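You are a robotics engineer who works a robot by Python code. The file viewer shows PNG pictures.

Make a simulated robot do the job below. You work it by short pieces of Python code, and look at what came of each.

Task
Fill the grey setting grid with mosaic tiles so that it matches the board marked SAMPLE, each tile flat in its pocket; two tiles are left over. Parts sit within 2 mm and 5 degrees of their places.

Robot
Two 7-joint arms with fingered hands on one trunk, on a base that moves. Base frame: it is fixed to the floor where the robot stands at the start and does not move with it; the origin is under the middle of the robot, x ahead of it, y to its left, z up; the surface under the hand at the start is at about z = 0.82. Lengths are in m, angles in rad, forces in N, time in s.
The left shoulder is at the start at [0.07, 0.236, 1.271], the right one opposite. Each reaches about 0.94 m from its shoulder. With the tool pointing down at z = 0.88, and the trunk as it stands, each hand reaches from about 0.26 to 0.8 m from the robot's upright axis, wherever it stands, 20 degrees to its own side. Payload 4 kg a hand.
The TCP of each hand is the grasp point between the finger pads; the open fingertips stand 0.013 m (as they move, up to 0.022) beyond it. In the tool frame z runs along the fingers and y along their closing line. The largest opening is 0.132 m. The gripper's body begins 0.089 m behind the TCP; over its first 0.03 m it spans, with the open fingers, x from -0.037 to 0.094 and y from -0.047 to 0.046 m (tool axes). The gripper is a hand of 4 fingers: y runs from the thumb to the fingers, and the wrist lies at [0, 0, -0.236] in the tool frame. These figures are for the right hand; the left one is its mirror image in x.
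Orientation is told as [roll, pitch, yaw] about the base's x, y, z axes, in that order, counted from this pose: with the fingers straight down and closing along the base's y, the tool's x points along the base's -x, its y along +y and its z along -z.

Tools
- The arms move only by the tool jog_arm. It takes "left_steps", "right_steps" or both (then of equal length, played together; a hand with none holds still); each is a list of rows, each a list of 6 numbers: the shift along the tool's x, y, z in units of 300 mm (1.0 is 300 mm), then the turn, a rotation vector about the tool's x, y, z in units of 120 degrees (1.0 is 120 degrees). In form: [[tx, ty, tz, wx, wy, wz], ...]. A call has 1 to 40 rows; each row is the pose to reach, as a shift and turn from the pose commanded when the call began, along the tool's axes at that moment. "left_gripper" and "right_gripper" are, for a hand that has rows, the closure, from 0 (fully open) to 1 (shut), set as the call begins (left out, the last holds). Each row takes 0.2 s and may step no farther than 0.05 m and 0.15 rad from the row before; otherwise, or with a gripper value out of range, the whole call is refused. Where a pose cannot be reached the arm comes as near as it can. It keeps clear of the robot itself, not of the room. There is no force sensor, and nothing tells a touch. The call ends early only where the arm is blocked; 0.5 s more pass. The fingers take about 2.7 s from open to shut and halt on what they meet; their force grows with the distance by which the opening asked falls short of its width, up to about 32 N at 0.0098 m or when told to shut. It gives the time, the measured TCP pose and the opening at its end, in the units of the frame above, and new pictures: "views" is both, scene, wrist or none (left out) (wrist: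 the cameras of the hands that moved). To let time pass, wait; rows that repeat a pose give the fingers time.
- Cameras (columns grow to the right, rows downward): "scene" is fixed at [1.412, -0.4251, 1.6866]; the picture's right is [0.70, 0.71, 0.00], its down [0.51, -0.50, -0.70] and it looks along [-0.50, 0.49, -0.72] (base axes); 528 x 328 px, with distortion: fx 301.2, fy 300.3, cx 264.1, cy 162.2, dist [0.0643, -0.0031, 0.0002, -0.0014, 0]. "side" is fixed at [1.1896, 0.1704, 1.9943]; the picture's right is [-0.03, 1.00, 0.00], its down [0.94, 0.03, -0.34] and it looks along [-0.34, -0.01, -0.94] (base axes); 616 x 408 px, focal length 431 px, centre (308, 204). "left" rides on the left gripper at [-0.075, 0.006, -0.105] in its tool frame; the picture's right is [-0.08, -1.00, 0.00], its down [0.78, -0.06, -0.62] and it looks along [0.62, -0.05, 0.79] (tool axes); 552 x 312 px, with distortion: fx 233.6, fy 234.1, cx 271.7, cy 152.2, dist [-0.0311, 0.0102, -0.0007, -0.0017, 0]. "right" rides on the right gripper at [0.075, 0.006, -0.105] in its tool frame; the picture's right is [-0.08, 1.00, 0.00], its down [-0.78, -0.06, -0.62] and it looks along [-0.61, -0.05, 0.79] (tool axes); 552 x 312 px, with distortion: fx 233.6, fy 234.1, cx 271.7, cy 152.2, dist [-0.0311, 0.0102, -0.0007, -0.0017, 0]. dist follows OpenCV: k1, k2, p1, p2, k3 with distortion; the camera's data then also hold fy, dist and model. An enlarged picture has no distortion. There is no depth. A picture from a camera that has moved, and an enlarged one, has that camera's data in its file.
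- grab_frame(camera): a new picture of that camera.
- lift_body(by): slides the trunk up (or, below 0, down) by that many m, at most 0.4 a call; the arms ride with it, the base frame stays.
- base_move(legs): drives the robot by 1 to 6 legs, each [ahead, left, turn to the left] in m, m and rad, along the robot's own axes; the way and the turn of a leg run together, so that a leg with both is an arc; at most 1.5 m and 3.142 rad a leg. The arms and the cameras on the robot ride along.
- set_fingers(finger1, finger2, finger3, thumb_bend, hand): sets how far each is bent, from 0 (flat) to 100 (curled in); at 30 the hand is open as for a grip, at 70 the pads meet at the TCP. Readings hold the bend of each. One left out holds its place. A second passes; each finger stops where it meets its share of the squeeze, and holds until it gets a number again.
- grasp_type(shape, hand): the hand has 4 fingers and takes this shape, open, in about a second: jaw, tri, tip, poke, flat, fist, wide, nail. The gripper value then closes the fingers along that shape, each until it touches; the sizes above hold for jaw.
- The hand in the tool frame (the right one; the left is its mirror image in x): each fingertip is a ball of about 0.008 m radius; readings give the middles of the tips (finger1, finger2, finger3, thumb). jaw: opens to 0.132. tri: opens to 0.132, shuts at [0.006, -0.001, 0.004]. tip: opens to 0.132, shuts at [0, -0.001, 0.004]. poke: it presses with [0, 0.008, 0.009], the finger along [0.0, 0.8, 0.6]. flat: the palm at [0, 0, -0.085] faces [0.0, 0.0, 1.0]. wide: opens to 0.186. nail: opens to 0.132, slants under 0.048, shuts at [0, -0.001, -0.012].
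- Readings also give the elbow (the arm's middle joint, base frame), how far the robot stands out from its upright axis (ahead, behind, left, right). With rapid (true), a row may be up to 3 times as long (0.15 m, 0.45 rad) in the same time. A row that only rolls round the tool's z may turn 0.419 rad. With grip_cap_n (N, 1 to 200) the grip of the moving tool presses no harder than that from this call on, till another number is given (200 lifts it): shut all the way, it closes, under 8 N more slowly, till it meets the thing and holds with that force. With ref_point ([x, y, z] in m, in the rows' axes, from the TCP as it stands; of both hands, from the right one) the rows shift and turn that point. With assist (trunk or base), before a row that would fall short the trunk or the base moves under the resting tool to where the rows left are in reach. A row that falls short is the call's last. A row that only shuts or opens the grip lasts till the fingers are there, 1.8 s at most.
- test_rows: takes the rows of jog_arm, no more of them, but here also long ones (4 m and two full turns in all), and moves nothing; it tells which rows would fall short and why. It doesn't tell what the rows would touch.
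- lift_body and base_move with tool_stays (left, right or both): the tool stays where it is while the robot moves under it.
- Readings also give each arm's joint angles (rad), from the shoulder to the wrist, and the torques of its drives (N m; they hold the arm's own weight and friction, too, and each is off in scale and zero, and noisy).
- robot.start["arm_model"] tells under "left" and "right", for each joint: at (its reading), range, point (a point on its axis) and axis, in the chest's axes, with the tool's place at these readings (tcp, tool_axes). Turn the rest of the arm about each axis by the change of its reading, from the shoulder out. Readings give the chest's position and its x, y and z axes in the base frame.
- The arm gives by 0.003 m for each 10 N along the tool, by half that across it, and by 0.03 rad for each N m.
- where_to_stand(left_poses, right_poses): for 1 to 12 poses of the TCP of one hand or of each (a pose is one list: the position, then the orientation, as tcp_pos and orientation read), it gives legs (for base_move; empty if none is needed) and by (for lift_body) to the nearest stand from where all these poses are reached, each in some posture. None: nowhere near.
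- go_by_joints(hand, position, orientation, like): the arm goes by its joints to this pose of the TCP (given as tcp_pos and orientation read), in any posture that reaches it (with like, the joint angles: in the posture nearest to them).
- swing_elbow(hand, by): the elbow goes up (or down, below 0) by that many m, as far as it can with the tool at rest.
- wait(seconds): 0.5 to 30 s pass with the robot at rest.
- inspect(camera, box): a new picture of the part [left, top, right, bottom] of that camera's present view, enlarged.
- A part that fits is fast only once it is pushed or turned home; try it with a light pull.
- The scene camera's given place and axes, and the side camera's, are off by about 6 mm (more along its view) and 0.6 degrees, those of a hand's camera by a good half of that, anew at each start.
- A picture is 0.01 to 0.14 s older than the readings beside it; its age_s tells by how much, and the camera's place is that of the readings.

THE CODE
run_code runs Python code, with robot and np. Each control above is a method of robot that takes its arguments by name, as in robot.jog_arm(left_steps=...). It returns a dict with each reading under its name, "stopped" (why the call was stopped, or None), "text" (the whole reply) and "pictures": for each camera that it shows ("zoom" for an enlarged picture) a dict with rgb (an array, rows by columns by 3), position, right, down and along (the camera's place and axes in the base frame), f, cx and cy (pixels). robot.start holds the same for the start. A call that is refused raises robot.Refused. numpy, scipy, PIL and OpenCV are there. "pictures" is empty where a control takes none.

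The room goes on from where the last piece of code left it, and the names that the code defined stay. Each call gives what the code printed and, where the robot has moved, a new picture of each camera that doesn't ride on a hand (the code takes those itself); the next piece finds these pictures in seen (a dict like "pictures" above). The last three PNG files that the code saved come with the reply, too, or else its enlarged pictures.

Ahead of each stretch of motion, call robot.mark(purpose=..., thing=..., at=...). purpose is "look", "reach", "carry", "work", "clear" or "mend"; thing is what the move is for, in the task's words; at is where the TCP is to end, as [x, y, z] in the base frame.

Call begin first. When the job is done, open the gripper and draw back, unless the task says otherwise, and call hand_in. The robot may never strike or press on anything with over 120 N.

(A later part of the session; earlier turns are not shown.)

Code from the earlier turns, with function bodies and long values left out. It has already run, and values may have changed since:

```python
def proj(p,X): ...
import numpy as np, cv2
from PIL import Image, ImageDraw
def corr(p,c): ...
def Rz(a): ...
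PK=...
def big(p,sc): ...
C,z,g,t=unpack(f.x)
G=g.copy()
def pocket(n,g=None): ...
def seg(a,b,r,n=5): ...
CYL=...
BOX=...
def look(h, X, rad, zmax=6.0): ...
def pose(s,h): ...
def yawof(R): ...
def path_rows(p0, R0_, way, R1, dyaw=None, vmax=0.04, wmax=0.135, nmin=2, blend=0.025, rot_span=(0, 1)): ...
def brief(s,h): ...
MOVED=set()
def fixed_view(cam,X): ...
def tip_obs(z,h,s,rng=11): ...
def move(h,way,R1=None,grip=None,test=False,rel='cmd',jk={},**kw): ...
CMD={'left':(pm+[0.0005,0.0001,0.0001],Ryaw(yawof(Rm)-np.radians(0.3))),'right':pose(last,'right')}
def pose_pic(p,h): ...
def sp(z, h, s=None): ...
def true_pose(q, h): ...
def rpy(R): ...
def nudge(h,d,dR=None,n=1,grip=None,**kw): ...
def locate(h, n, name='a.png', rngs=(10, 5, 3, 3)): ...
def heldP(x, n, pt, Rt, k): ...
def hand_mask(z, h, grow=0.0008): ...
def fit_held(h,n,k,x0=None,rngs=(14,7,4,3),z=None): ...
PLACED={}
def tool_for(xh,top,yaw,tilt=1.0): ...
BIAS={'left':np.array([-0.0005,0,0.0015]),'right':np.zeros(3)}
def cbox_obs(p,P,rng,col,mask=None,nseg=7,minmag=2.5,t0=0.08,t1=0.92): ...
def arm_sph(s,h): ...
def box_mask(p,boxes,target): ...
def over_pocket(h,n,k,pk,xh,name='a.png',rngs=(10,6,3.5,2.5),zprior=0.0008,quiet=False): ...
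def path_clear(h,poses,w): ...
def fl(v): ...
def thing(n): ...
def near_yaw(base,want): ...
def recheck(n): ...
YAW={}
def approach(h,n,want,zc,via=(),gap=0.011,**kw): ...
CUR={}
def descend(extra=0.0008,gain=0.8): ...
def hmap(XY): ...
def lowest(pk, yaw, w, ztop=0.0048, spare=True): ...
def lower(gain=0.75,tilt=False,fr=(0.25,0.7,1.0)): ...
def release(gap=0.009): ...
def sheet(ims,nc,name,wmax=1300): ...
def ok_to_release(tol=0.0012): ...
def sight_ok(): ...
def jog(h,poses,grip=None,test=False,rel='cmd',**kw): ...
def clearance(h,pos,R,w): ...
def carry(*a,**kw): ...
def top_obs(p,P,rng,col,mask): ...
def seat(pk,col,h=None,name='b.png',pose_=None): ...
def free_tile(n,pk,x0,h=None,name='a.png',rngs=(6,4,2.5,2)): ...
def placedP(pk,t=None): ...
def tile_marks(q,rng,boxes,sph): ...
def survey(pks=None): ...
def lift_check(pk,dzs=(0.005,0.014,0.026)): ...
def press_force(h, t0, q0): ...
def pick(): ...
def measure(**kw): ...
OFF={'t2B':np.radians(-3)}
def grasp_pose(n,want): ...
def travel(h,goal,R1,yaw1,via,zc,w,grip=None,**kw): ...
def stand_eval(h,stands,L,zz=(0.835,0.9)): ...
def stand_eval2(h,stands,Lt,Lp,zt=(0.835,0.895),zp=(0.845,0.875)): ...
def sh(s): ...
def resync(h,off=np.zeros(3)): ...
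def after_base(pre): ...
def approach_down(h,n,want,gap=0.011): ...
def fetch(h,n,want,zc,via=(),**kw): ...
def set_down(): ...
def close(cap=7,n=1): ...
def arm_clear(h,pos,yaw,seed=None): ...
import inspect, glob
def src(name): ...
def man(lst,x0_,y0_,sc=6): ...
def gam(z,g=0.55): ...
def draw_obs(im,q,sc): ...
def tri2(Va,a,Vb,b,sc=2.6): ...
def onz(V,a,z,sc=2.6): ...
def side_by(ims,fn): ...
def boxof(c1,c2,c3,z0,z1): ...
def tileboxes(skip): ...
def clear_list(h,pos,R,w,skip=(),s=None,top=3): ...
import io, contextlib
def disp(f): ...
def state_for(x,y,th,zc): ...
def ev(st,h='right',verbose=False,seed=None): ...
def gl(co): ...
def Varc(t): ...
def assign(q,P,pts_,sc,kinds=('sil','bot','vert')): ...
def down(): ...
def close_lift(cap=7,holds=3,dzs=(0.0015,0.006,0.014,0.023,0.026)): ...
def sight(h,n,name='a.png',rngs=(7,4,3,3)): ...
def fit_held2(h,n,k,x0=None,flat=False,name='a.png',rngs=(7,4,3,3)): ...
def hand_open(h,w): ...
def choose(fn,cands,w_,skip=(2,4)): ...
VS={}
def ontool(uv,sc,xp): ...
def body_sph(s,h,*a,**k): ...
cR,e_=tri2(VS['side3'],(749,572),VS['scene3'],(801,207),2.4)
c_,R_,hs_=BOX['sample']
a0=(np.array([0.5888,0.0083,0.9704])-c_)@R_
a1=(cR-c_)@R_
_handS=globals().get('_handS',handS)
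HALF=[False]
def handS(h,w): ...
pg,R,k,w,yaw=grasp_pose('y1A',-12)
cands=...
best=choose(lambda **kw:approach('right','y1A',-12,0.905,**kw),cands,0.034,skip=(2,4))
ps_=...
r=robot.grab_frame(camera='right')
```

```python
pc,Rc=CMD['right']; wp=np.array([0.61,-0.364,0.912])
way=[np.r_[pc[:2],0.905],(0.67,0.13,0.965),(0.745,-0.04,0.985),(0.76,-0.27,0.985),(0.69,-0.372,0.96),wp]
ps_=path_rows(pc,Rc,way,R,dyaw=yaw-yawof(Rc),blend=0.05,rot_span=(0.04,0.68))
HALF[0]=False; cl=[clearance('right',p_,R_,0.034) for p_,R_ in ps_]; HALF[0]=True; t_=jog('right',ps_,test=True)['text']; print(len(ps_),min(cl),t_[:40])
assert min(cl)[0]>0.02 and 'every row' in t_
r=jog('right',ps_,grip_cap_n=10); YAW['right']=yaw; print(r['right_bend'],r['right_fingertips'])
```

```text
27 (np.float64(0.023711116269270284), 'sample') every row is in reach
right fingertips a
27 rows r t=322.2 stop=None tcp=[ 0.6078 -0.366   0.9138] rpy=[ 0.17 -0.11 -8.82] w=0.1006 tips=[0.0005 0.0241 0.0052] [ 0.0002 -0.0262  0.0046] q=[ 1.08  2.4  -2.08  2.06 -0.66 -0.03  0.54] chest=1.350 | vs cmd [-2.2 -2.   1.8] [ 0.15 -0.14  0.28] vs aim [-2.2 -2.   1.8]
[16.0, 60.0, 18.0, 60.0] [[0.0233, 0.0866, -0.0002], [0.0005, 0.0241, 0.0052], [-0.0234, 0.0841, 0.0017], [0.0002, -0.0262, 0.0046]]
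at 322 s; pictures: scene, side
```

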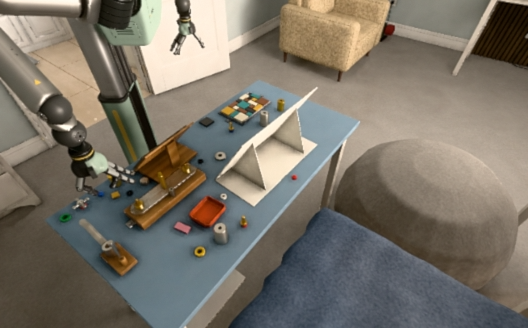

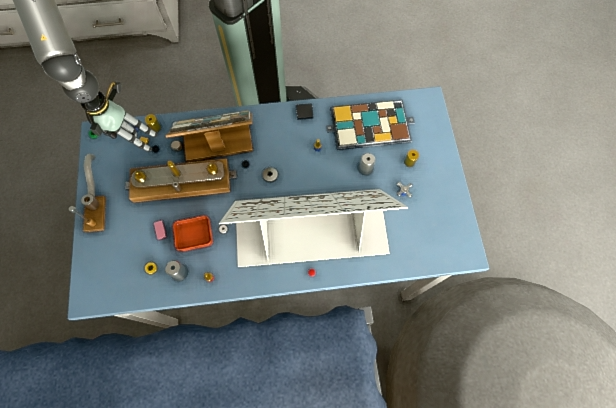

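```python
r=robot.set_fingers(finger1=31,finger3=31,hand='right'); last=r; print(r['right_bend'],r['right_fingertips'])
tp=np.array(r['right_fingertips'])
if max(tp[0,1],tp[2,1])<0.079:
    pc,Rc=CMD['right']; BIAS['right']=np.array([-0.002,-0.001,0.002]); goal=pg+[0,0,0.021]-BIAS['right']
    ps_=path_rows(pc,Rc,[np.r_[goal[:2]+[0.002,-0.004],0.882],goal],R,dyaw=0,blend=0.02)
    cl=[clearance('right',p_+BIAS['right'],R_,0.034) for p_,R_ in ps_]; t_=jog('right',ps_,test=True)['text']; print(len(ps_),cl,t_[:40])
    assert min(cl)[0]>0.006 and 'every row' in t_
    r=jog('right',ps_,grip_cap_n=7)
    CUR.update(h='right',n='y1A',k=k,w=w,pg=pg,R=R); sight('right','y1A')
    q2=fixed_view('scene',np.array((0.58,-0.29,0.87))); big(gam(q2,0.8),1.8).save('b.png')
```

```text
[16.0, 60.0, 18.0, 60.0] [[0.0233, 0.0866, -0.0002], [0.0005, 0.0241, 0.0052], [-0.0234, 0.0841, 0.0017], [0.0002, -0.0262, 0.0046]]
at 323 s; pictures: scene, side
```

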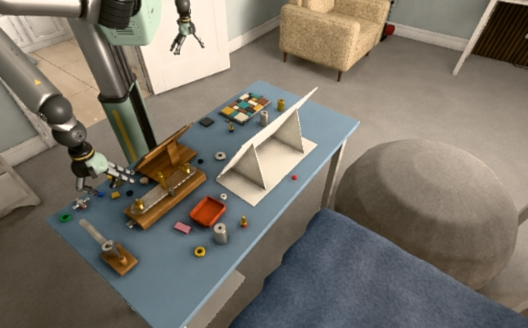

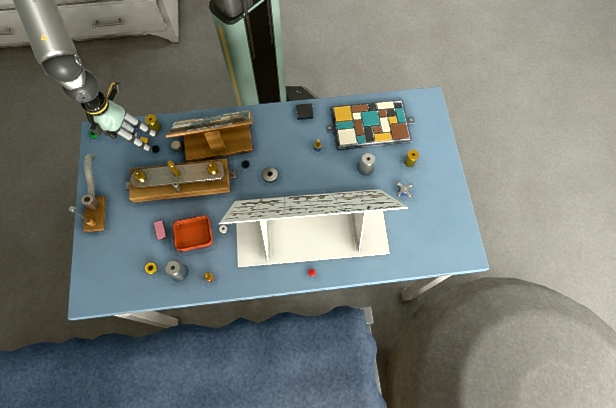

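```python
print([l for l in last['text'].split('\n') if not l.startswith(('left','right_j','chest','robot x','stands','trunk'))])
r=robot.set_fingers(finger1=33,finger3=33,hand='right'); last=r; print(r['right_bend'],r['right_fingertips'])
```

```text
['time: 323.1', 'right_tcp_pos: [0.6078, -0.3659, 0.9139]', 'right_orientation: [0.003, -0.002, -0.154]', 'right_width: 0.1006', 'right_shape: fingers', 'right_bend: [16.0, 60.0, 18.0, 60.0]', 'right_fingertips: [[0.0233, 0.0866, -0.0002], [0.0005, 0.0241, 0.0052], [-0.0234, 0.0841, 0.0017], [0.0002, -0.0262, 0.0046]]', 'right_elbow: [0.4402, -0.4086, 1.4505]']
[16.0, 60.0, 18.0, 60.0] [[0.0233, 0.0866, -0.0002], [0.0005, 0.0241, 0.0052], [-0.0234, 0.0841, 0.0017], [0.0002, -0.0262, 0.0046]]
at 324 s; pictures: scene, side
```

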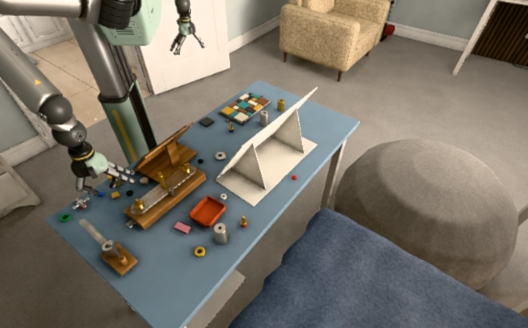

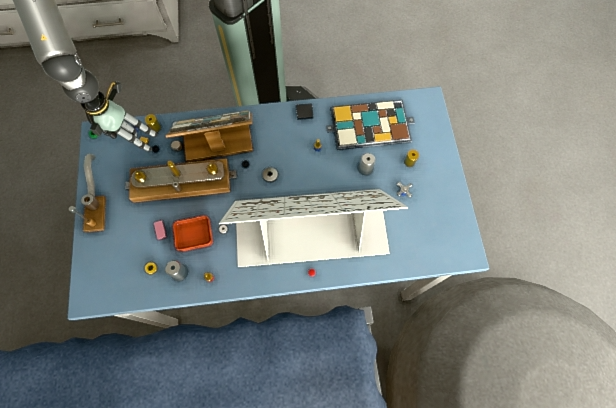

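```python
def handS(h,w):
    s=_handS(h,w)
    if not HALF[0] or h!='right': return s
    s=np.r_[s[:20],s[38:44]]; m=(s[:,2]>0.009); s[m,2]=0.0055; s[m,3]=0.0095; ex=[]
    for k_ in(0,2):
        t=np.array(last['right_fingertips'][k_]); sx=t[0]; j=t+[0,-0.009,-0.019]; m_=np.array([sx,0.066,-0.044])
        ex+=seg([sx,0.03,-0.09],m_,0.0115,4)+seg(m_,j,0.0105,3)+seg(j,t,0.0085,3)+[[sx,t[1]+0.008,t[2]+0.004,0.004]]
    return np.r_[s,ex]
for o_ in (3,4.5,5.5,6.5):
    OFF['y1A']=np.radians(o_); pg,R,k,w,yaw=grasp_pose('y1A',-12); print(o_,clear_list('right',pg,R,0.033,skip=('y1A',),top=5))
OFF['y1A']=np.radians(5.5); pg,R,k,w,yaw=grasp_pose('y1A',-12)
pc,Rc=CMD['right']; BIAS['right']=np.array([-0.002,-0.001,0.002]); goal=pg+[0,0,0.020]-BIAS['right']
ps_=path_rows(pc,Rc,[np.r_[goal[:2]+[0.003,-0.008],0.878],goal],R,dyaw=yaw-yawof(Rc),blend=0.02)
cl=[clearance('right',p_+BIAS['right'],R_,0.034) for p_,R_ in ps_]; t_=jog('right',ps_,test=True)['text']; print(len(ps_),cl,t_[:40])
if min(cl)[0]>0.005 and 'every row' in t_:
    r=jog('right',ps_,grip_cap_n=20); YAW['right']=yaw; print(r['right_bend'])
    CUR.update(h='right',n='y1A',k=k,w=w,pg=pg,R=R); sight('right','y1A')
    q2=fixed_view('scene',np.array((0.58,-0.29,0.87))); big(gam(q2,0.8),1.8).save('b.png')
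```

```text
3 ['1 ring2 [0, 30, -1]', '1 dome [23, 87, 0]', '4 dome2 [23, 87, 0]', '14 cap [0, -30, -1]', '17 sample [23, 78, -19]']
4.5 ['1 ring2 [0, 30, -1]', '3 dome [23, 87, 0]', '6 dome2 [23, 87, 0]', '15 cap [0, -30, -1]', '16 sample [23, 78, -19]']
5.5 ['2 ring2 [0, 30, -1]', '5 dome [23, 87, 0]', '7 dome2 [23, 87, 0]', '16 cap [0, -30, -1]', '16 sample [23, 78, -19]']
6.5 ['2 ring2 [0, 30, -1]', '4 dome [-23, 92, 6]', '7 dome2 [-23, 92, 6]', '16 sample [23, 78, -19]', '16 cap [0, -30, -1]']
5 [(np.float64(0.032683772647472464), 'sample'), (np.float64(0.024328940690782567), 'sample'), (np.float64(0.013597141804506774), 'sample'), (np.float64(0.011217652148695061), 'sample'), (np.float64(0.010679295911393969), 'sample')] every row is in reach
right fingertips a
5 rows r t=325.5 stop=None tcp=[ 0.5777 -0.3389  0.8532] rpy=[ 0.17 -0.06 -6.65] w=0.0923 tips=[0.0005 0.0241 0.0052] [ 0.0002 -0.0262  0.0046] q=[ 1.13  2.28 -2.32  2.07 -0.46 -0.17  0.52] chest=1.348 | vs cmd [-1.1 -0.2  1.2] [ 0.16 -0.08 -0.04] vs aim [-1.1 -0.2  1.2]
[26.0, 60.0, 15.0, 60.0]
sight y1A 32 rms 0.36 true-read [ 0.6  1.3 -0.4] true-cmd [-0.5  1.2  0.8] to go [ -1.5  -2.2 -18.8] yaw 0.3
at 325 s; pictures: scene, side, a.png, b.png
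```

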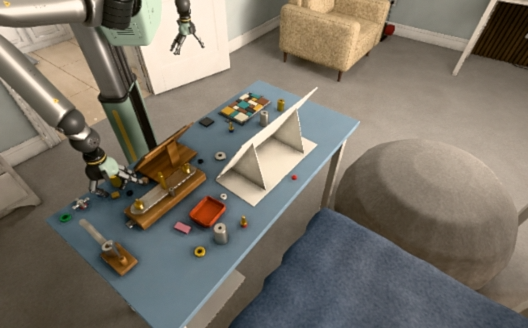

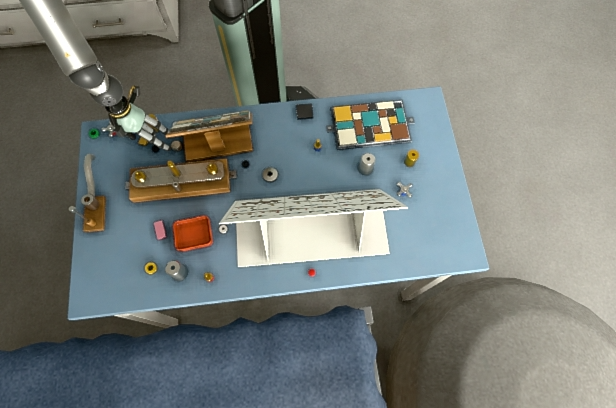

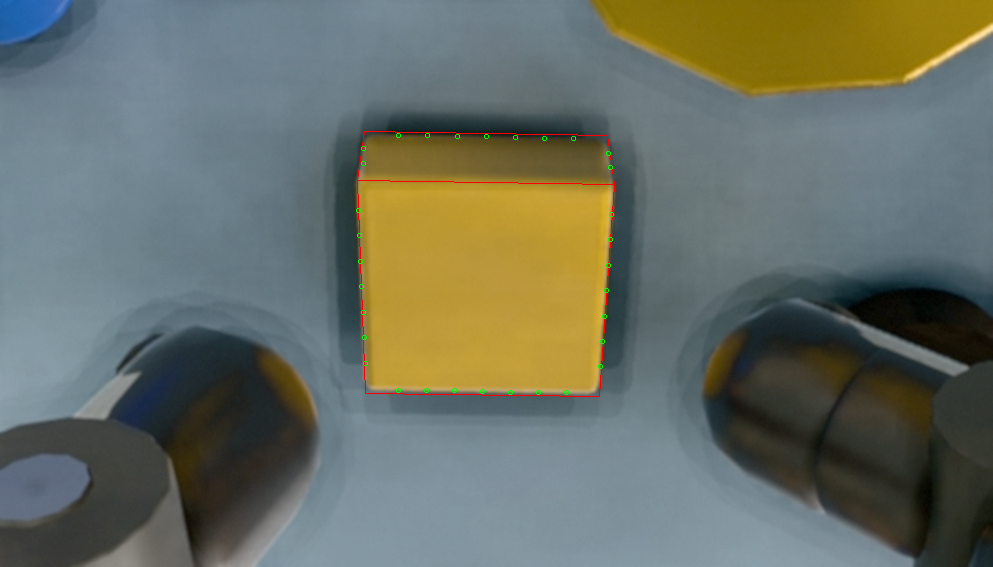

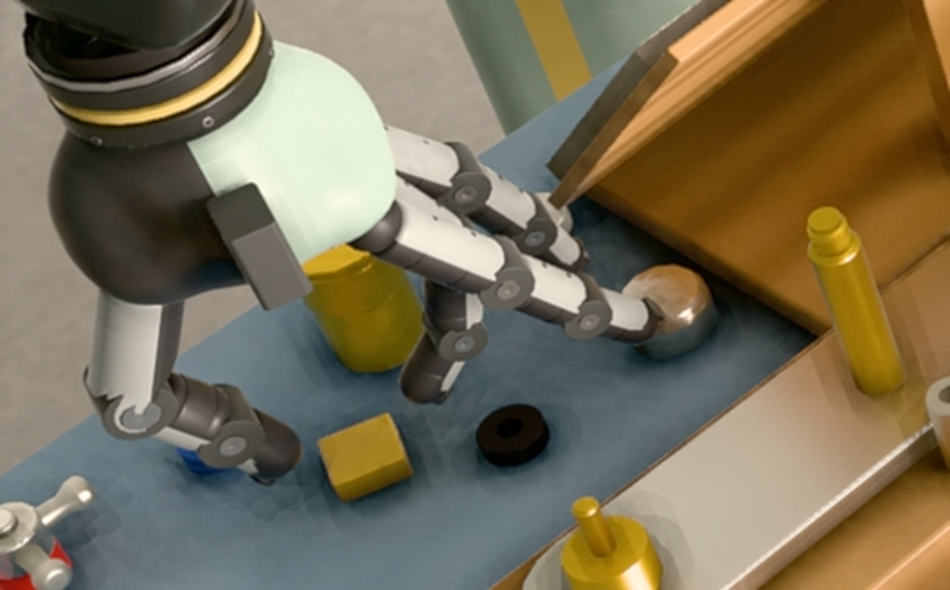

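```python
OFF['y1A']=np.radians(3.5); pg,R,k,w,yaw=grasp_pose('y1A',-12); CUR.update(pg=pg,R=R); print(clear_list('right',pg,R,0.033,skip=('y1A',),top=4))
h='right'; d=CUR['pg']-CUR['pp']; d[:2]*=0.75; d[2]+=0.0001; pc,Rc=CMD[h]; a=(yawof(CUR['R'])-yawof(CUR['RR'])+np.pi)%(2*np.pi)-np.pi; t0=np.array(last[h+'_joint torques'])
r=jog(h,[(pc+d*[1,1,f_],Rz(a)@Rc) for f_ in(0.25,0.65,0.92,1.0)],grip_cap_n=7); YAW['right']=yaw; print(r['right_bend'],press_force(h,t0,None))
x=fit_held2('right','y1A',CUR['k'],flat=True,x0=np.r_[0,-0.0005,0.0055,0,0,0.06])
```

```text
['1 ring2 [0, 30, -1]', '5 dome [22, 88, 8]', '7 dome2 [22, 88, 8]', '15 cap [0, -30, -1]']
4 rows r t=326.8 stop=None tcp=[ 0.5758 -0.3395  0.835 ] rpy=[ 0.29 -0.17 -8.14] w=0.0846 tips=[0.0005 0.0241 0.0052] [ 0.0002 -0.0262  0.0046] q=[ 1.18  2.24 -2.39  2.03 -0.42 -0.18  0.54] chest=1.348 | vs cmd [-1.9  0.9  1.7] [ 0.26 -0.21  0.2 ] vs aim [-1.9  0.9  1.7]
[32.0, 60.0, 13.0, 60.0] 8.735878426514171
in hand mm [-0.37 -0.94  5.65] deg [-0.09  0.1   3.59] n 32 rms 0.41
at 327 s; pictures: scene, side, a.png
```

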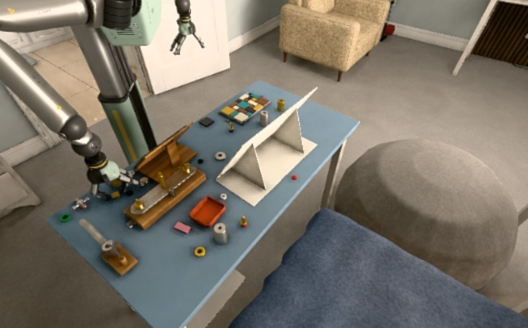

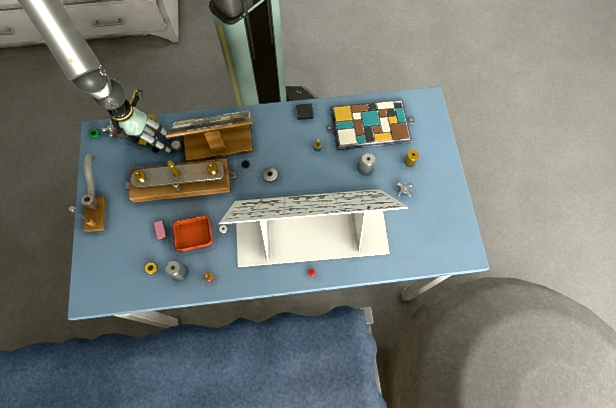

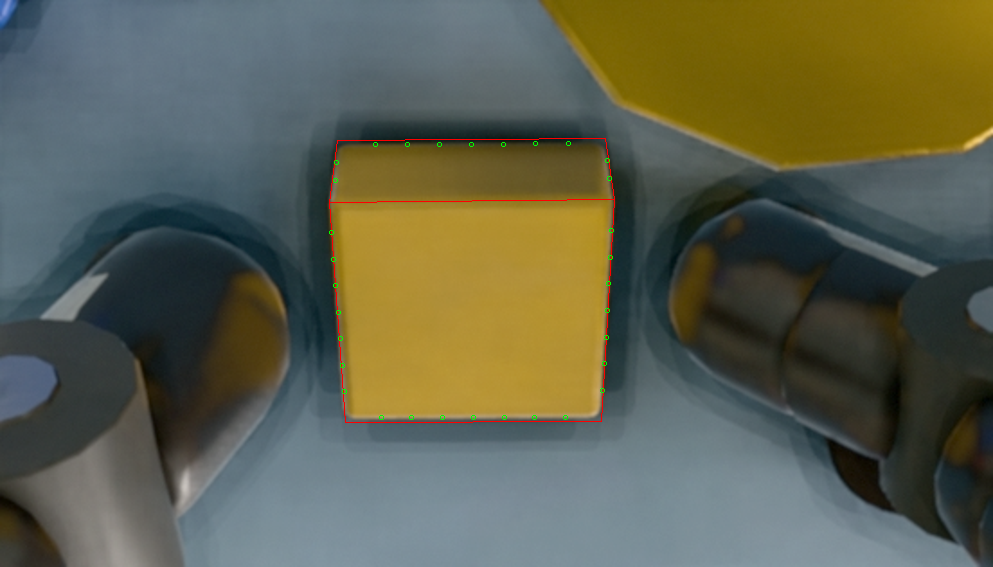

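```python
r=robot.set_fingers(finger2=74,thumb_bend=74,hand='right'); last=r; tp=np.array(r['right_fingertips']); print(brief(r,'right'),r['right_bend'],tp[1,1]-tp[3,1]); MOVED.add('y1A')
x=fit_held2('right','y1A',CUR['k'],x0=x)
```

```text
r t=328.1 stop=None tcp=[ 0.5755 -0.3409  0.8364] rpy=[ 0.06 -0.17 -8.14] w=0.0805 tips=[0.0007 0.0179 0.0055] [-0.0002 -0.0236  0.0055] q=[ 1.17  2.25 -2.39  2.04 -0.43 -0.18  0.54] chest=1.348 [33.0, 64.0, 13.0, 63.0] 0.041499999999999995
in hand mm [-0.64 -1.01  6.29] deg [-0.75  1.03  3.02] n 28 rms 0.35
at 328 s; pictures: scene, side, a.png
```

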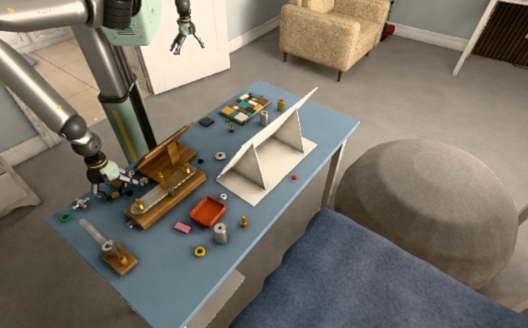

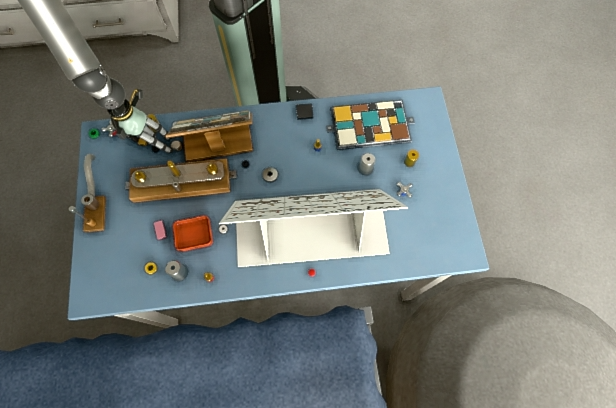

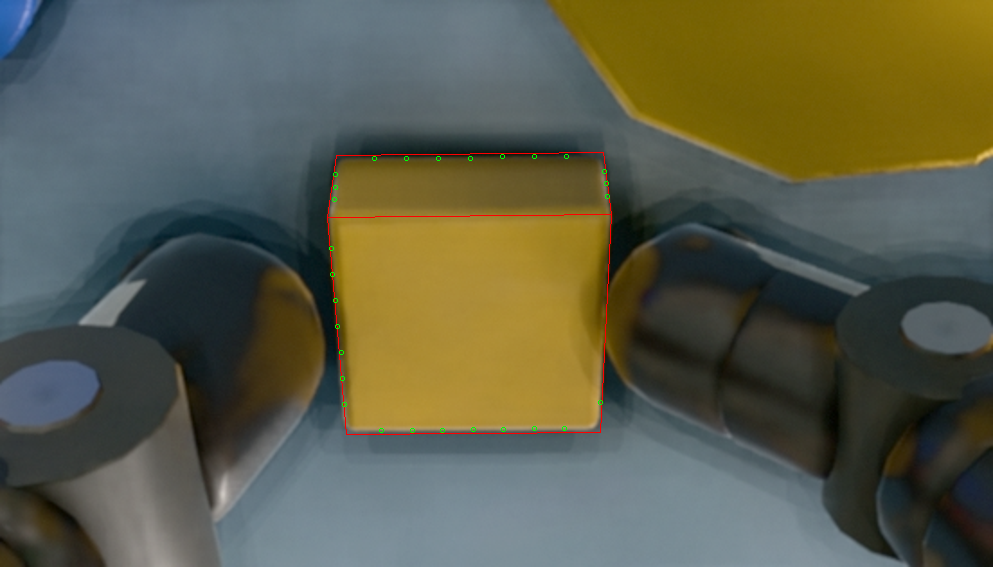

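```python
r=robot.set_fingers(finger2=76,thumb_bend=76,hand='right'); last=r; tp=np.array(r['right_fingertips']); print(brief(r,'right'),r['right_bend'],tp[1,1]-tp[3,1])
x=fit_held2('right','y1A',CUR['k'],x0=x)
if tp[1,1]-tp[3,1]<0.0385:
    robot.mark(purpose='carry',thing=thing('y1A'),at=fl(pocket('yellow1n')+[0,0,0.018]))
    pc,Rc=CMD['right']; r=jog('right',[(pc+[0,dy,z_],Rc) for dy,z_ in((0,0.002),(0,0.006),(-0.001,0.013),(-0.003,0.021),(-0.004,0.025))]); print(r['right_bend'])
    xh=fit_held2('right','y1A',CUR['k'],x0=x)
```

```text
r t=329.1 stop=None tcp=[ 0.5752 -0.3402  0.8355] rpy=[ 0.17 -0.11 -8.14] w=0.0770 tips=[0.0004 0.017  0.0051] [ 0.0006 -0.0203  0.004 ] q=[ 1.17  2.24 -2.39  2.03 -0.42 -0.18  0.54] chest=1.348 [33.0, 65.0, 13.0, 64.0] 0.0373
in hand mm [-0.72 -1.    5.68] deg [-2.21  0.47  2.72] n 20 rms 0.31
5 rows r t=330.5 stop=None tcp=[ 0.5752 -0.3453  0.8593] rpy=[ 0.29 -0.06 -8.19] w=0.0768 tips=[0.0004 0.017  0.0051] [ 0.0006 -0.0203  0.004 ] q=[ 1.13  2.3  -2.32  2.07 -0.47 -0.15  0.53] chest=1.353 | vs cmd [-2.5 -0.9  1. ] [ 0.28 -0.1   0.14] vs aim [-2.5 -0.9  1. ]
[33.0, 65.0, 12.0, 64.0]
in hand mm [-0.86 -0.73  5.85] deg [-2.17  0.36  2.45] n 20 rms 0.11
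at 330 s; pictures: scene, side, a.png
```

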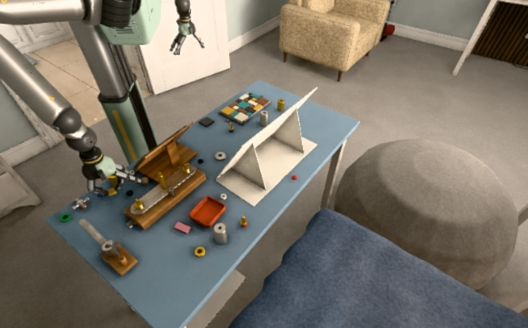

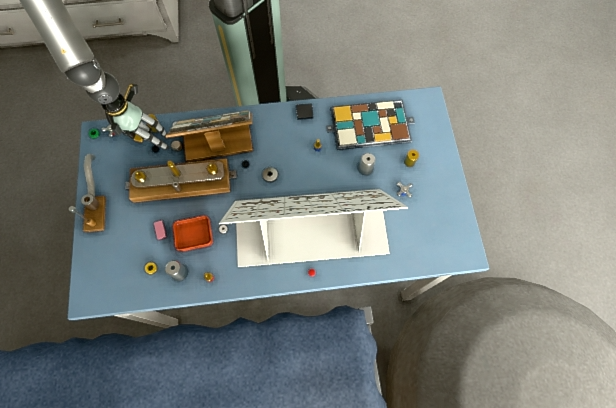

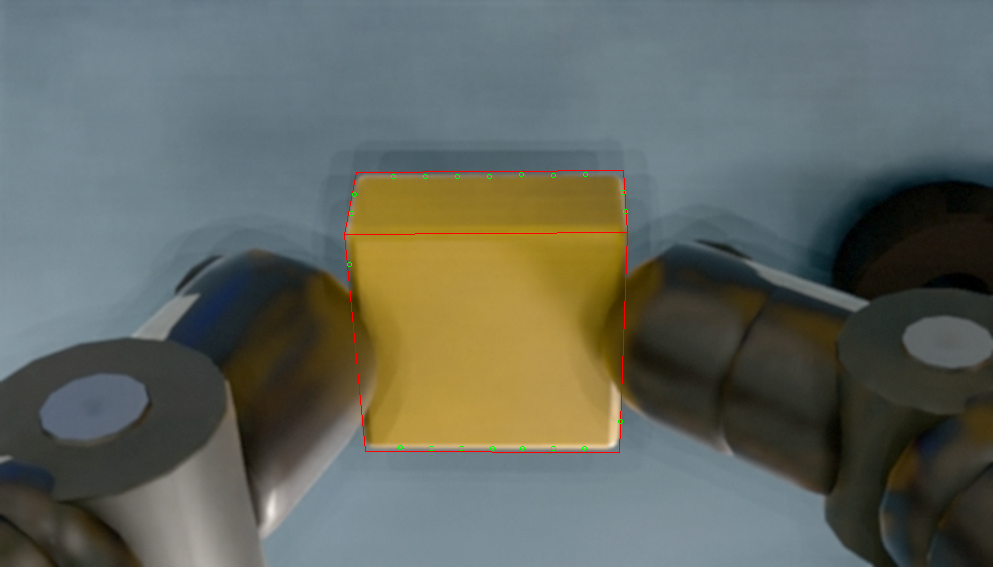

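```python
CUR['xh0']=xh; BIAS['right']=np.array([-0.002,-0.0005,0.005])
cands=[dict(via=v,xh=xh,zc2=0.89,blend=0.05,rot_span=(0.25,0.95)) for v in ([(0.605,-0.366,0.912),(0.69,-0.372,0.96),(0.76,-0.27,0.985),(0.745,-0.04,0.985),(0.665,0.13,0.965)],[(0.605,-0.366,0.912),(0.685,-0.375,0.96),(0.755,-0.275,0.985),(0.74,-0.04,0.98),(0.66,0.14,0.955)])]
best=choose(lambda **kw:carry('yellow1n',8.8,0.875,**kw),cands,0.023,skip=(3,3))
with contextlib.redirect_stdout(io.StringIO()): ps_=carry('yellow1n',8.8,0.875,dry=True,**dict(best[1]))
cl=[clearance('right',p_,R_,0.023) for p_,R_ in ps_]; print([('%.0f %s'%(c[0]*1000,c[1])) for c in cl])
if best[0]>0.018 and min(cl)[0]>0.008: carry('yellow1n',8.8,0.875,minclear=0.006,**best[1])
```

```text
34 0.031 post True [(0.605, -0.366, 0.912), (0.69, -0.372, 0.96), (0.76, -0.27, 0.985), (0.745, -0.04, 0.985), (0.665, 0.13, 0.965)] (0.25, 0.95)
34 0.030 post True [(0.605, -0.366, 0.912), (0.685, -0.375, 0.96), (0.755, -0.275, 0.985), (0.74, -0.04, 0.98), (0.66, 0.14, 0.955)] (0.25, 0.95)
['24 brassR', '35 brassR', '52 plate', '44 post2b', '47 post2b', '49 post2b', '33 post', '34 post', '46 post', '57 post', '52 post', '57 instr', '52 instr', '51 instr', '53 instr', '57 instr', '65 instr', '74 instr', '83 instr', '92 instr', '88 cart', '80 steel', '63 steel', '55 steel', '57 steel', '73 cart', '88 brass', '92 brass', '105 brass', '127 brass', '151 brass', '159 brass', '150 brass', '147 brass']
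lowest [ 4.  -8.8] release at 4.6
plan 34 rows; clearance 0.022 brassR; every row is in reach right fingertips at the last pose, as now bent (base frame): [[0.385, 0.499, 0.852], [0.418, 0.452, 0.853], [0.426, 0.529, 0.86], [0.425, 0.416, 0.853]]
34 rows r t=338.3 stop=None tcp=[0.4207 0.4364 0.8582] rpy=[ 0.34  0.   11.23] w=0.0767 tips=[0.0004 0.017  0.0051] [ 0.0004 -0.0192  0.0038] q=[ 1.39 -0.1  -1.93  1.28 -1.18 -0.08  2.05] chest=1.350 | vs cmd [-2.3  0.6  6.2] [ 0.34  0.07 -0.07] vs aim [-2.3  0.6  6.2]
held [-1.14 -0.46  6.9 ] [-1.7  1.9  1.8] obs [(21, 0.5), (6, 0.3), (16, 0.6), (7, 0.8), (39, 0.3)] true-cmd [-1.5  0.3  5.4] true-read [ 0.8 -0.2 -0.9]
  bottom vs pocket (grid axes) mm [0.53 1.41 8.92] yaw 0.58 tilt [ 2.1 -1.6]
at 338 s; pictures: scene, side, a.png
```

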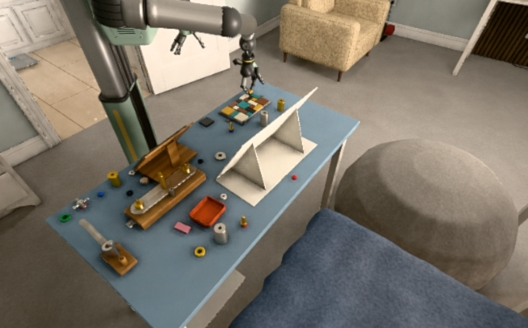

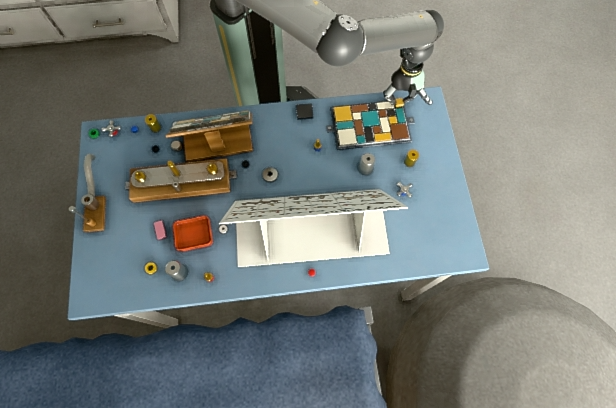

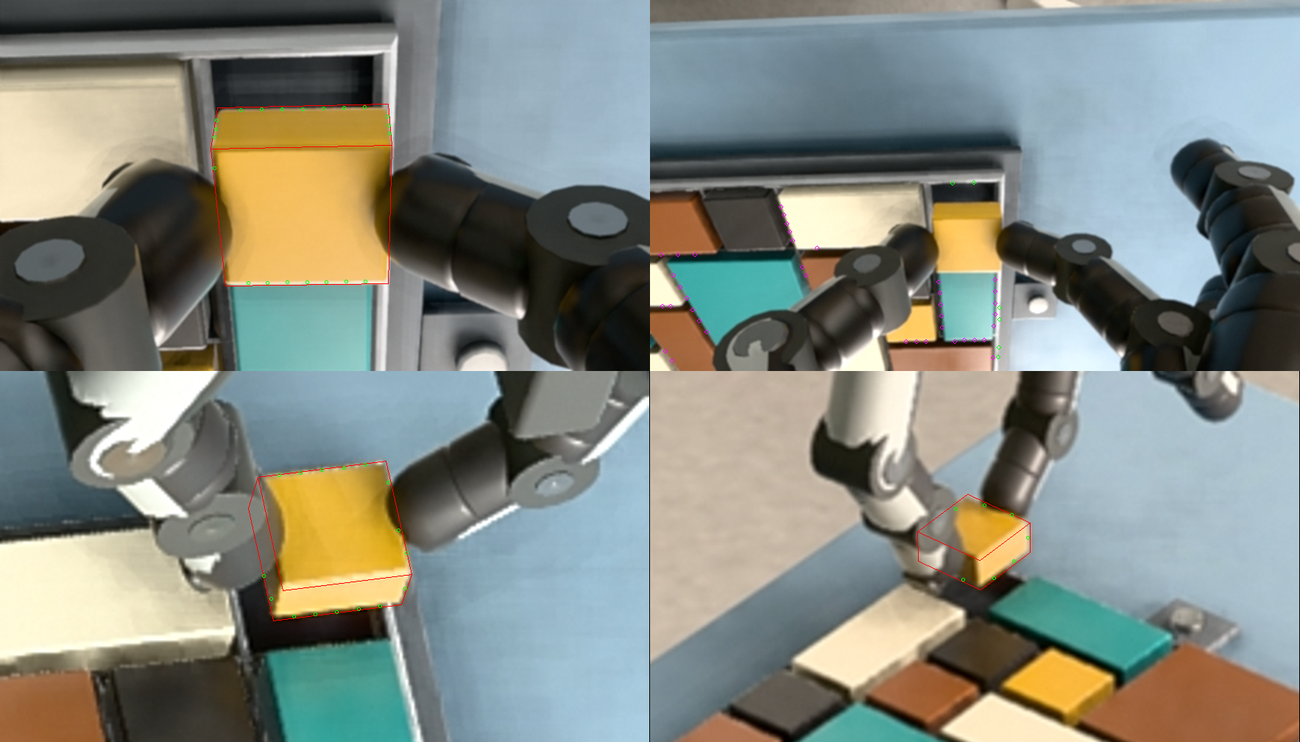

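```python
CUR['dz']=0.0037; lower(); Image.open('a.png').resize((1000,571)).save('a.png')
if ok_to_release():
    robot.mark(purpose='clear',thing=thing('y1A'),at=fl(pose(last,'right')[0]+[0,0,0.03]))
    r=robot.set_fingers(finger2=60,thumb_bend=60,hand='right'); last=r; print(brief(r,'right'),r['right_bend'])
    x,x2,_=seat('yellow1n','y','right'); PLACED['yellow1n']='y1A'
else: print('NOT RELEASED')
```

```text
3 rows r t=339.2 stop=None tcp=[0.4198 0.4355 0.8516] rpy=[ 0.34 -0.11 10.71] w=0.0767 tips=[0.0004 0.017  0.0051] [ 0.0004 -0.0192  0.0038] q=[ 1.38 -0.11 -1.94  1.27 -1.18 -0.09  2.05] chest=1.350 | vs cmd [-3.1  1.   4.8] [ 0.36 -0.05 -0.  ] vs aim [-3.1  1.   4.8]
held [-1.22 -0.46  6.95] [-2.   2.4  1.8] obs [(21, 0.2), (4, 0.3), (16, 0.5), (6, 0.7), (39, 0.3)] true-cmd [-3.  -0.2  5.6] true-read [ 0.  -1.2  0.8]
  bottom vs pocket (grid axes) mm [-1.41 -0.14  3.91] yaw 0.04 tilt [ 2.7 -1.7]
NOT RELEASED
at 339 s; pictures: scene, side, a.png
```

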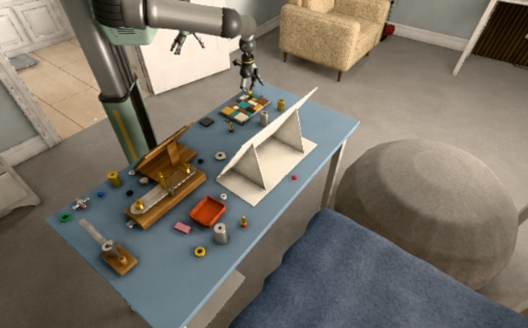

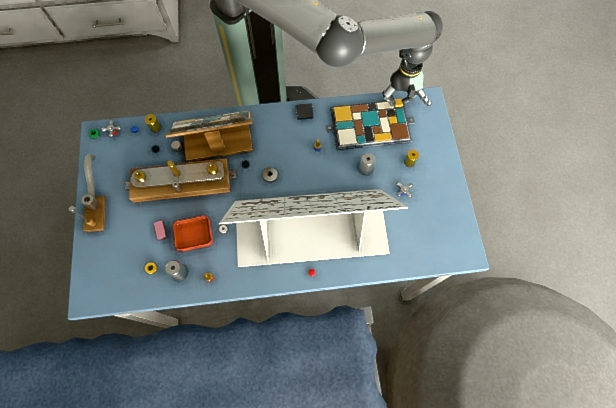

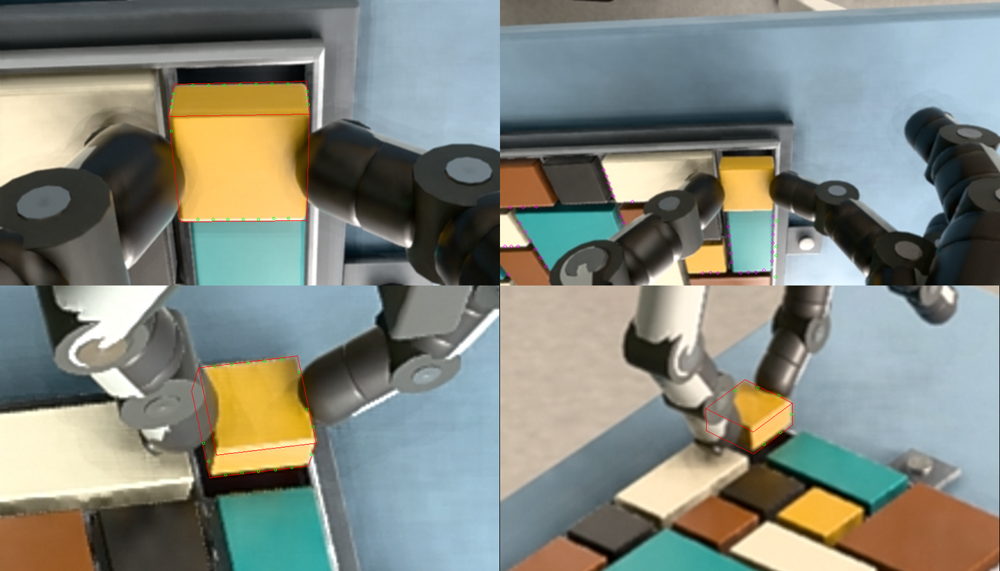

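```python
r=nudge('right',Rz(G[3])@[0.0014,0.0001,-0.0006],n=1); measure(); Image.open('a.png').resize((1000,571)).save('a.png')
if ok_to_release():
    robot.mark(purpose='clear',thing=thing('y1A'),at=fl(pose(last,'right')[0]+[0,0,0.03]))
    r=robot.set_fingers(finger2=60,thumb_bend=60,hand='right'); last=r; print(brief(r,'right'),r['right_bend'])
    x,x2,_=seat('yellow1n','y','right'); PLACED['yellow1n']='y1A'
else: print('NOT RELEASED')
```

```text
1 rows r t=339.7 stop=None tcp=[0.4222 0.4355 0.8511] rpy=[ 0.34 -0.11 10.71] w=0.0766 tips=[0.0004 0.017  0.0051] [ 0.0004 -0.0192  0.0038] q=[ 1.38 -0.11 -1.94  1.27 -1.18 -0.08  2.05] chest=1.350 | vs cmd [-2.   0.7  4.9] [ 0.36 -0.05 -0.  ] vs aim [-2.   0.7  4.9]
held [-1.06 -0.36  6.72] [-1.5  2.5  1.9] obs [(21, 0.2), (6, 0.2), (16, 0.7), (4, 0.8), (35, 0.2)] true-cmd [-2.6 -0.4  5.1] true-read [-0.6 -1.1  0.1]
  bottom vs pocket (grid axes) mm [ 0.19 -0.32  3.  ] yaw -0.11 tilt [ 2.7 -1.2]
r t=341.0 stop=None tcp=[0.4223 0.4355 0.8509] rpy=[ 0.34 -0.11 10.71] w=0.0833 tips=[0.0003 0.0244 0.0046] [ 0.     -0.0254  0.0033] q=[ 1.38 -0.1  -1.94  1.27 -1.18 -0.09  2.05] chest=1.350 [33.0, 60.0, 18.0, 59.0]
seat yellow1n flat fit mm [-0.11 -0.15] yaw 0.1 res 0.32 | free z -0.24 tilt [0.3 1.4] res 0.25 [10, 4, 20]
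at 341 s; pictures: scene, side, a.png, b.png
```

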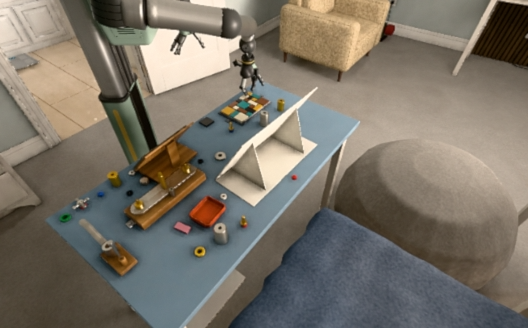

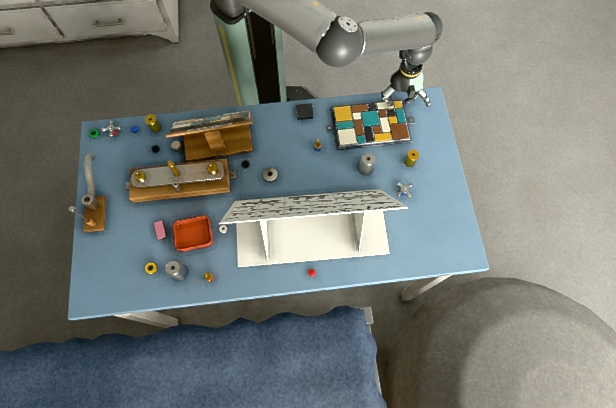

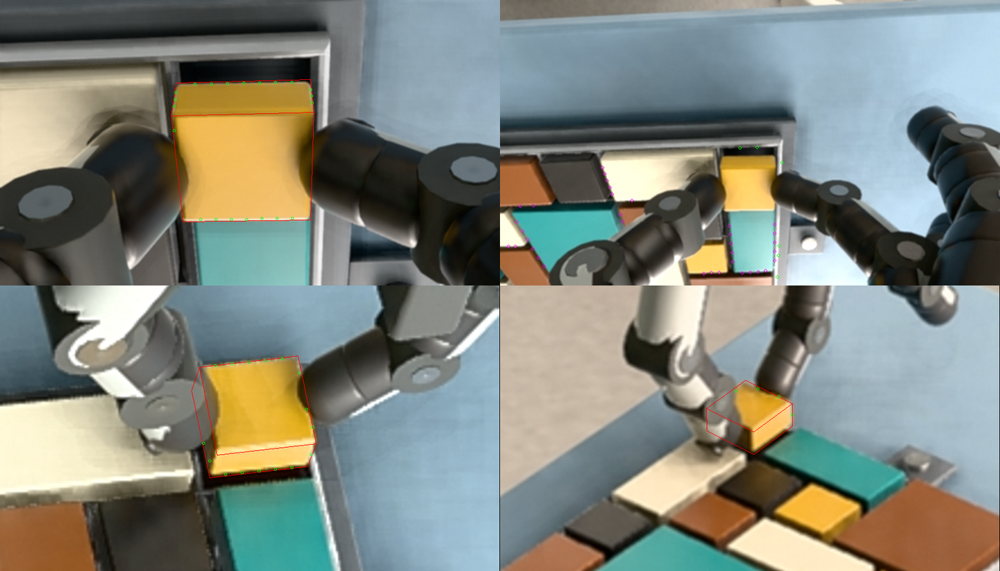

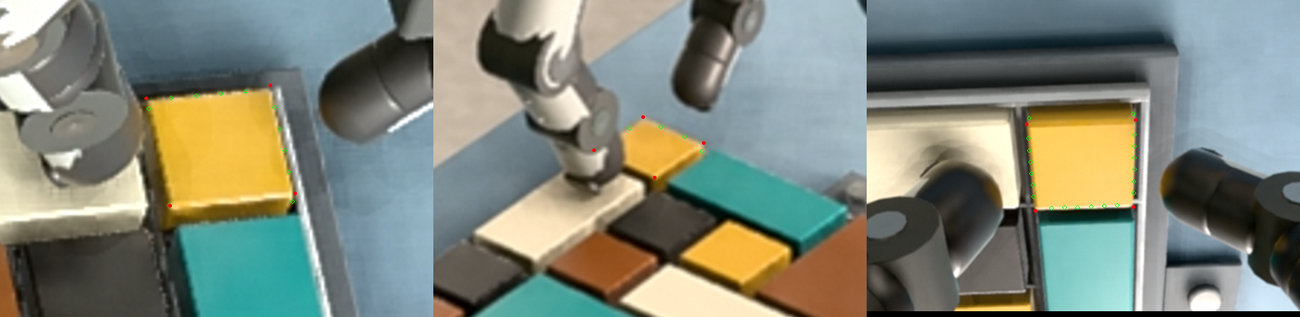

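```python
HALF[0]=False; pc,Rc=CMD['right']; done=False
for goal in ((0.345,0.36,0.975),(0.35,0.37,0.96),(0.36,0.39,0.95)):
    ps_=path_rows(pc,Rc,[pc+[0,0,0.05],goal],Rc,dyaw=0,blend=0.035); t_=jog('right',ps_,test=True)['text']; print(goal,len(ps_),t_[:120],path_clear('right',ps_,0.13))
    if 'every row' in t_:
        robot.mark(purpose='clear',thing='mosaic in the setting grid',at=fl(np.array(goal)))
        r=jog('right',ps_,0.0); print(r['right_shape'],r['right_bend']); break
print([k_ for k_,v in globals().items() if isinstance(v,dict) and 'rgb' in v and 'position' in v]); print(sorted(glob.glob('*.png'))[:80])
```

```text
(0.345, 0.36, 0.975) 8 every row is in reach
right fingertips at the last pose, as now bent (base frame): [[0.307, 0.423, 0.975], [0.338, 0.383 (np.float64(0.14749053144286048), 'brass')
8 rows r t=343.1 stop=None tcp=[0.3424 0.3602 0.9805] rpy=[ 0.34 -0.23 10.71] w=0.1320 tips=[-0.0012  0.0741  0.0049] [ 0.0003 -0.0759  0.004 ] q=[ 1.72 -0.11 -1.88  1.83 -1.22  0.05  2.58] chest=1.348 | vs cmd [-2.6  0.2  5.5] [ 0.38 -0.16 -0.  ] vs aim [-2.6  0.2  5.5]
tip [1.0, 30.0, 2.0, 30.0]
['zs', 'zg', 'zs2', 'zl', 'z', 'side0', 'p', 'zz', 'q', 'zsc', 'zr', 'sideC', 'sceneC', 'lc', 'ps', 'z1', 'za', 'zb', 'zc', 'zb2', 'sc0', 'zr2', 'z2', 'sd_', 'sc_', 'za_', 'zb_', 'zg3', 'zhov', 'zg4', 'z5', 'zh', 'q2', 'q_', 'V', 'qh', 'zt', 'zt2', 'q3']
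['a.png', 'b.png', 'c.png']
at 343 s; pictures: scene, side
```

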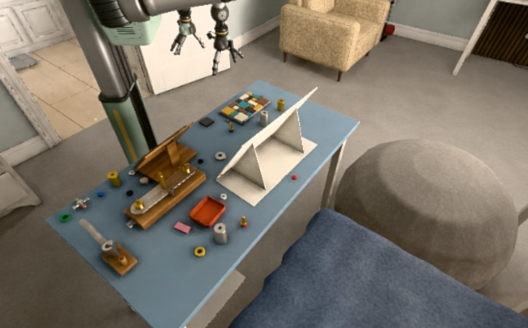

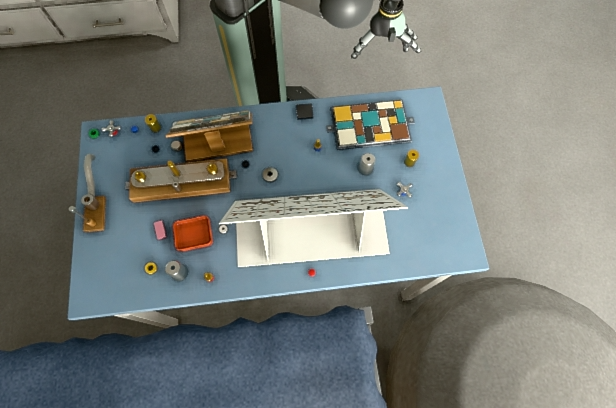

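```python
survey(); print(len(PLACED),set(PK)-set(PLACED))
Xg=np.r_[G[:2],G[2]]
def box_view(c_,half):
    p=corr(robot.grab_frame(camera=c_)['pictures'][c_],C[c_]); u,v=proj(p,Xg)[0]; H_,W_=p['rgb'].shape[:2]; hh=half*H_/W_
    return robot.inspect(camera=c_,box=[float(max(0,u-half)),float(max(0,v-hh)),float(min(W_,u+half)),float(min(H_,v+hh))])['pictures']['zoom']
big(gam(box_view('side',51),0.75),2.2).save('a.png'); big(gam(box_view('scene',36),0.75),2.6).save('b.png')
zz=look('right',Xg,0.09); big(gam(zz,0.75),2.5).save('c.png')
```

```text
seat brown2v flat fit mm [-0.23  0.81] yaw 0.1 res 0.21 | free z 0.36 tilt [ 0.8 -0.1] res 0.19 [13, 10]
seat brown2h flat fit mm [0.26 0.22] yaw 0.6 res 0.15 | free z 0.74 tilt [-0.2 -1.1] res 0.13 [12, 8]
seat brown1f flat fit mm [-0.7   0.33] yaw 0.4 res 0.14 | free z -0.41 tilt [-1.7  1.1] res 0.15 [11, 6]
seat brown1n flat fit mm [-0.44  0.47] yaw 0.1 res 0.17 | free z 0.28 tilt [ 0.9 -0.5] res 0.16 [10, 6]
seat yellow4 flat fit mm [-0.38  0.13] yaw 0.5 res 0.14 | free z -0.19 tilt [0.2 0.2] res 0.11 [14, 12]
seat white4 flat fit mm [-0.08  0.62] yaw 0.2 res 0.09 | free z 0.01 tilt [-0.2 -0.3] res 0.06 [14, 13]
seat black2 flat fit mm [0.28 1.03] yaw 0.6 res 1.51 | free z 3.83 tilt [-0.3  1.3] res 0.29 [5, 5]
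seat teal2v flat fit mm [-0.52  0.35] yaw 0.1 res 0.18 | free z 0.06 tilt [-1.7  0.8] res 0.16 [12, 9]
seat yellow2 flat fit mm [-0.13  0.08] yaw 0.3 res 0.24 | free z 0.06 tilt [ 0.1 -0.7] res 0.17 [12, 9]
seat teal4 flat fit mm [-0.33  0.47] yaw -0.8 res 0.38 | free z 0.97 tilt [-0.6  0.9] res 0.16 [14, 12]
seat white2h flat fit mm [-0.97  0.39] yaw -0.1 res 0.15 | free z -0.14 tilt [-1.   1.7] res 0.12 [12, 9]
seat white2v flat fit mm [-0.27  0.25] yaw 0.9 res 0.2 | free z -0.45 tilt [ 0.3 -0.5] res 0.17 [13, 9]
seat teal1 flat fit mm [-0.51  0.68] yaw 0.4 res 0.16 | free z 0.41 tilt [0.2 0.9] res 0.11 [11, 6]
seat black1f flat fit mm [-0.14  1.03] yaw 1.5 res 0.39 | free z 3.61 tilt [1.5 2.1] res 0.2 [7, 5]
seat black1n flat fit mm [-0.13  1.18] yaw 0.6 res 0.38 | free z 2.97 tilt [ 3.1 -2.3] res 0.61 [5, 6]
seat brown4 flat fit mm [ 0.43 -0.12] yaw 0.6 res 0.43 | free z -0.6 tilt [0.6 1.7] res 0.22 [14, 10]
seat yellow1f flat fit mm [-0.69  0.76] yaw 0.9 res 0.24 | free z 0.71 tilt [-0.9  1.1] res 0.13 [11, 6]
seat teal2h flat fit mm [-0.13  0.1 ] yaw 0.1 res 0.09 | free z 0.25 tilt [ 0.6 -0.9] res 0.08 [12, 9]
seat white1 flat fit mm [0.18 0.59] yaw 0.1 res 0.17 | free z -0.05 tilt [ 0.2 -1.2] res 0.15 [11, 5]
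seat yellow1n flat fit mm [-0.   -0.05] yaw 0.1 res 0.21 | free z -0.11 tilt [-1.5  1.3] res 0.13 [10, 6]
20 set()
at 343 s; pictures: a.png, b.png, c.png
```

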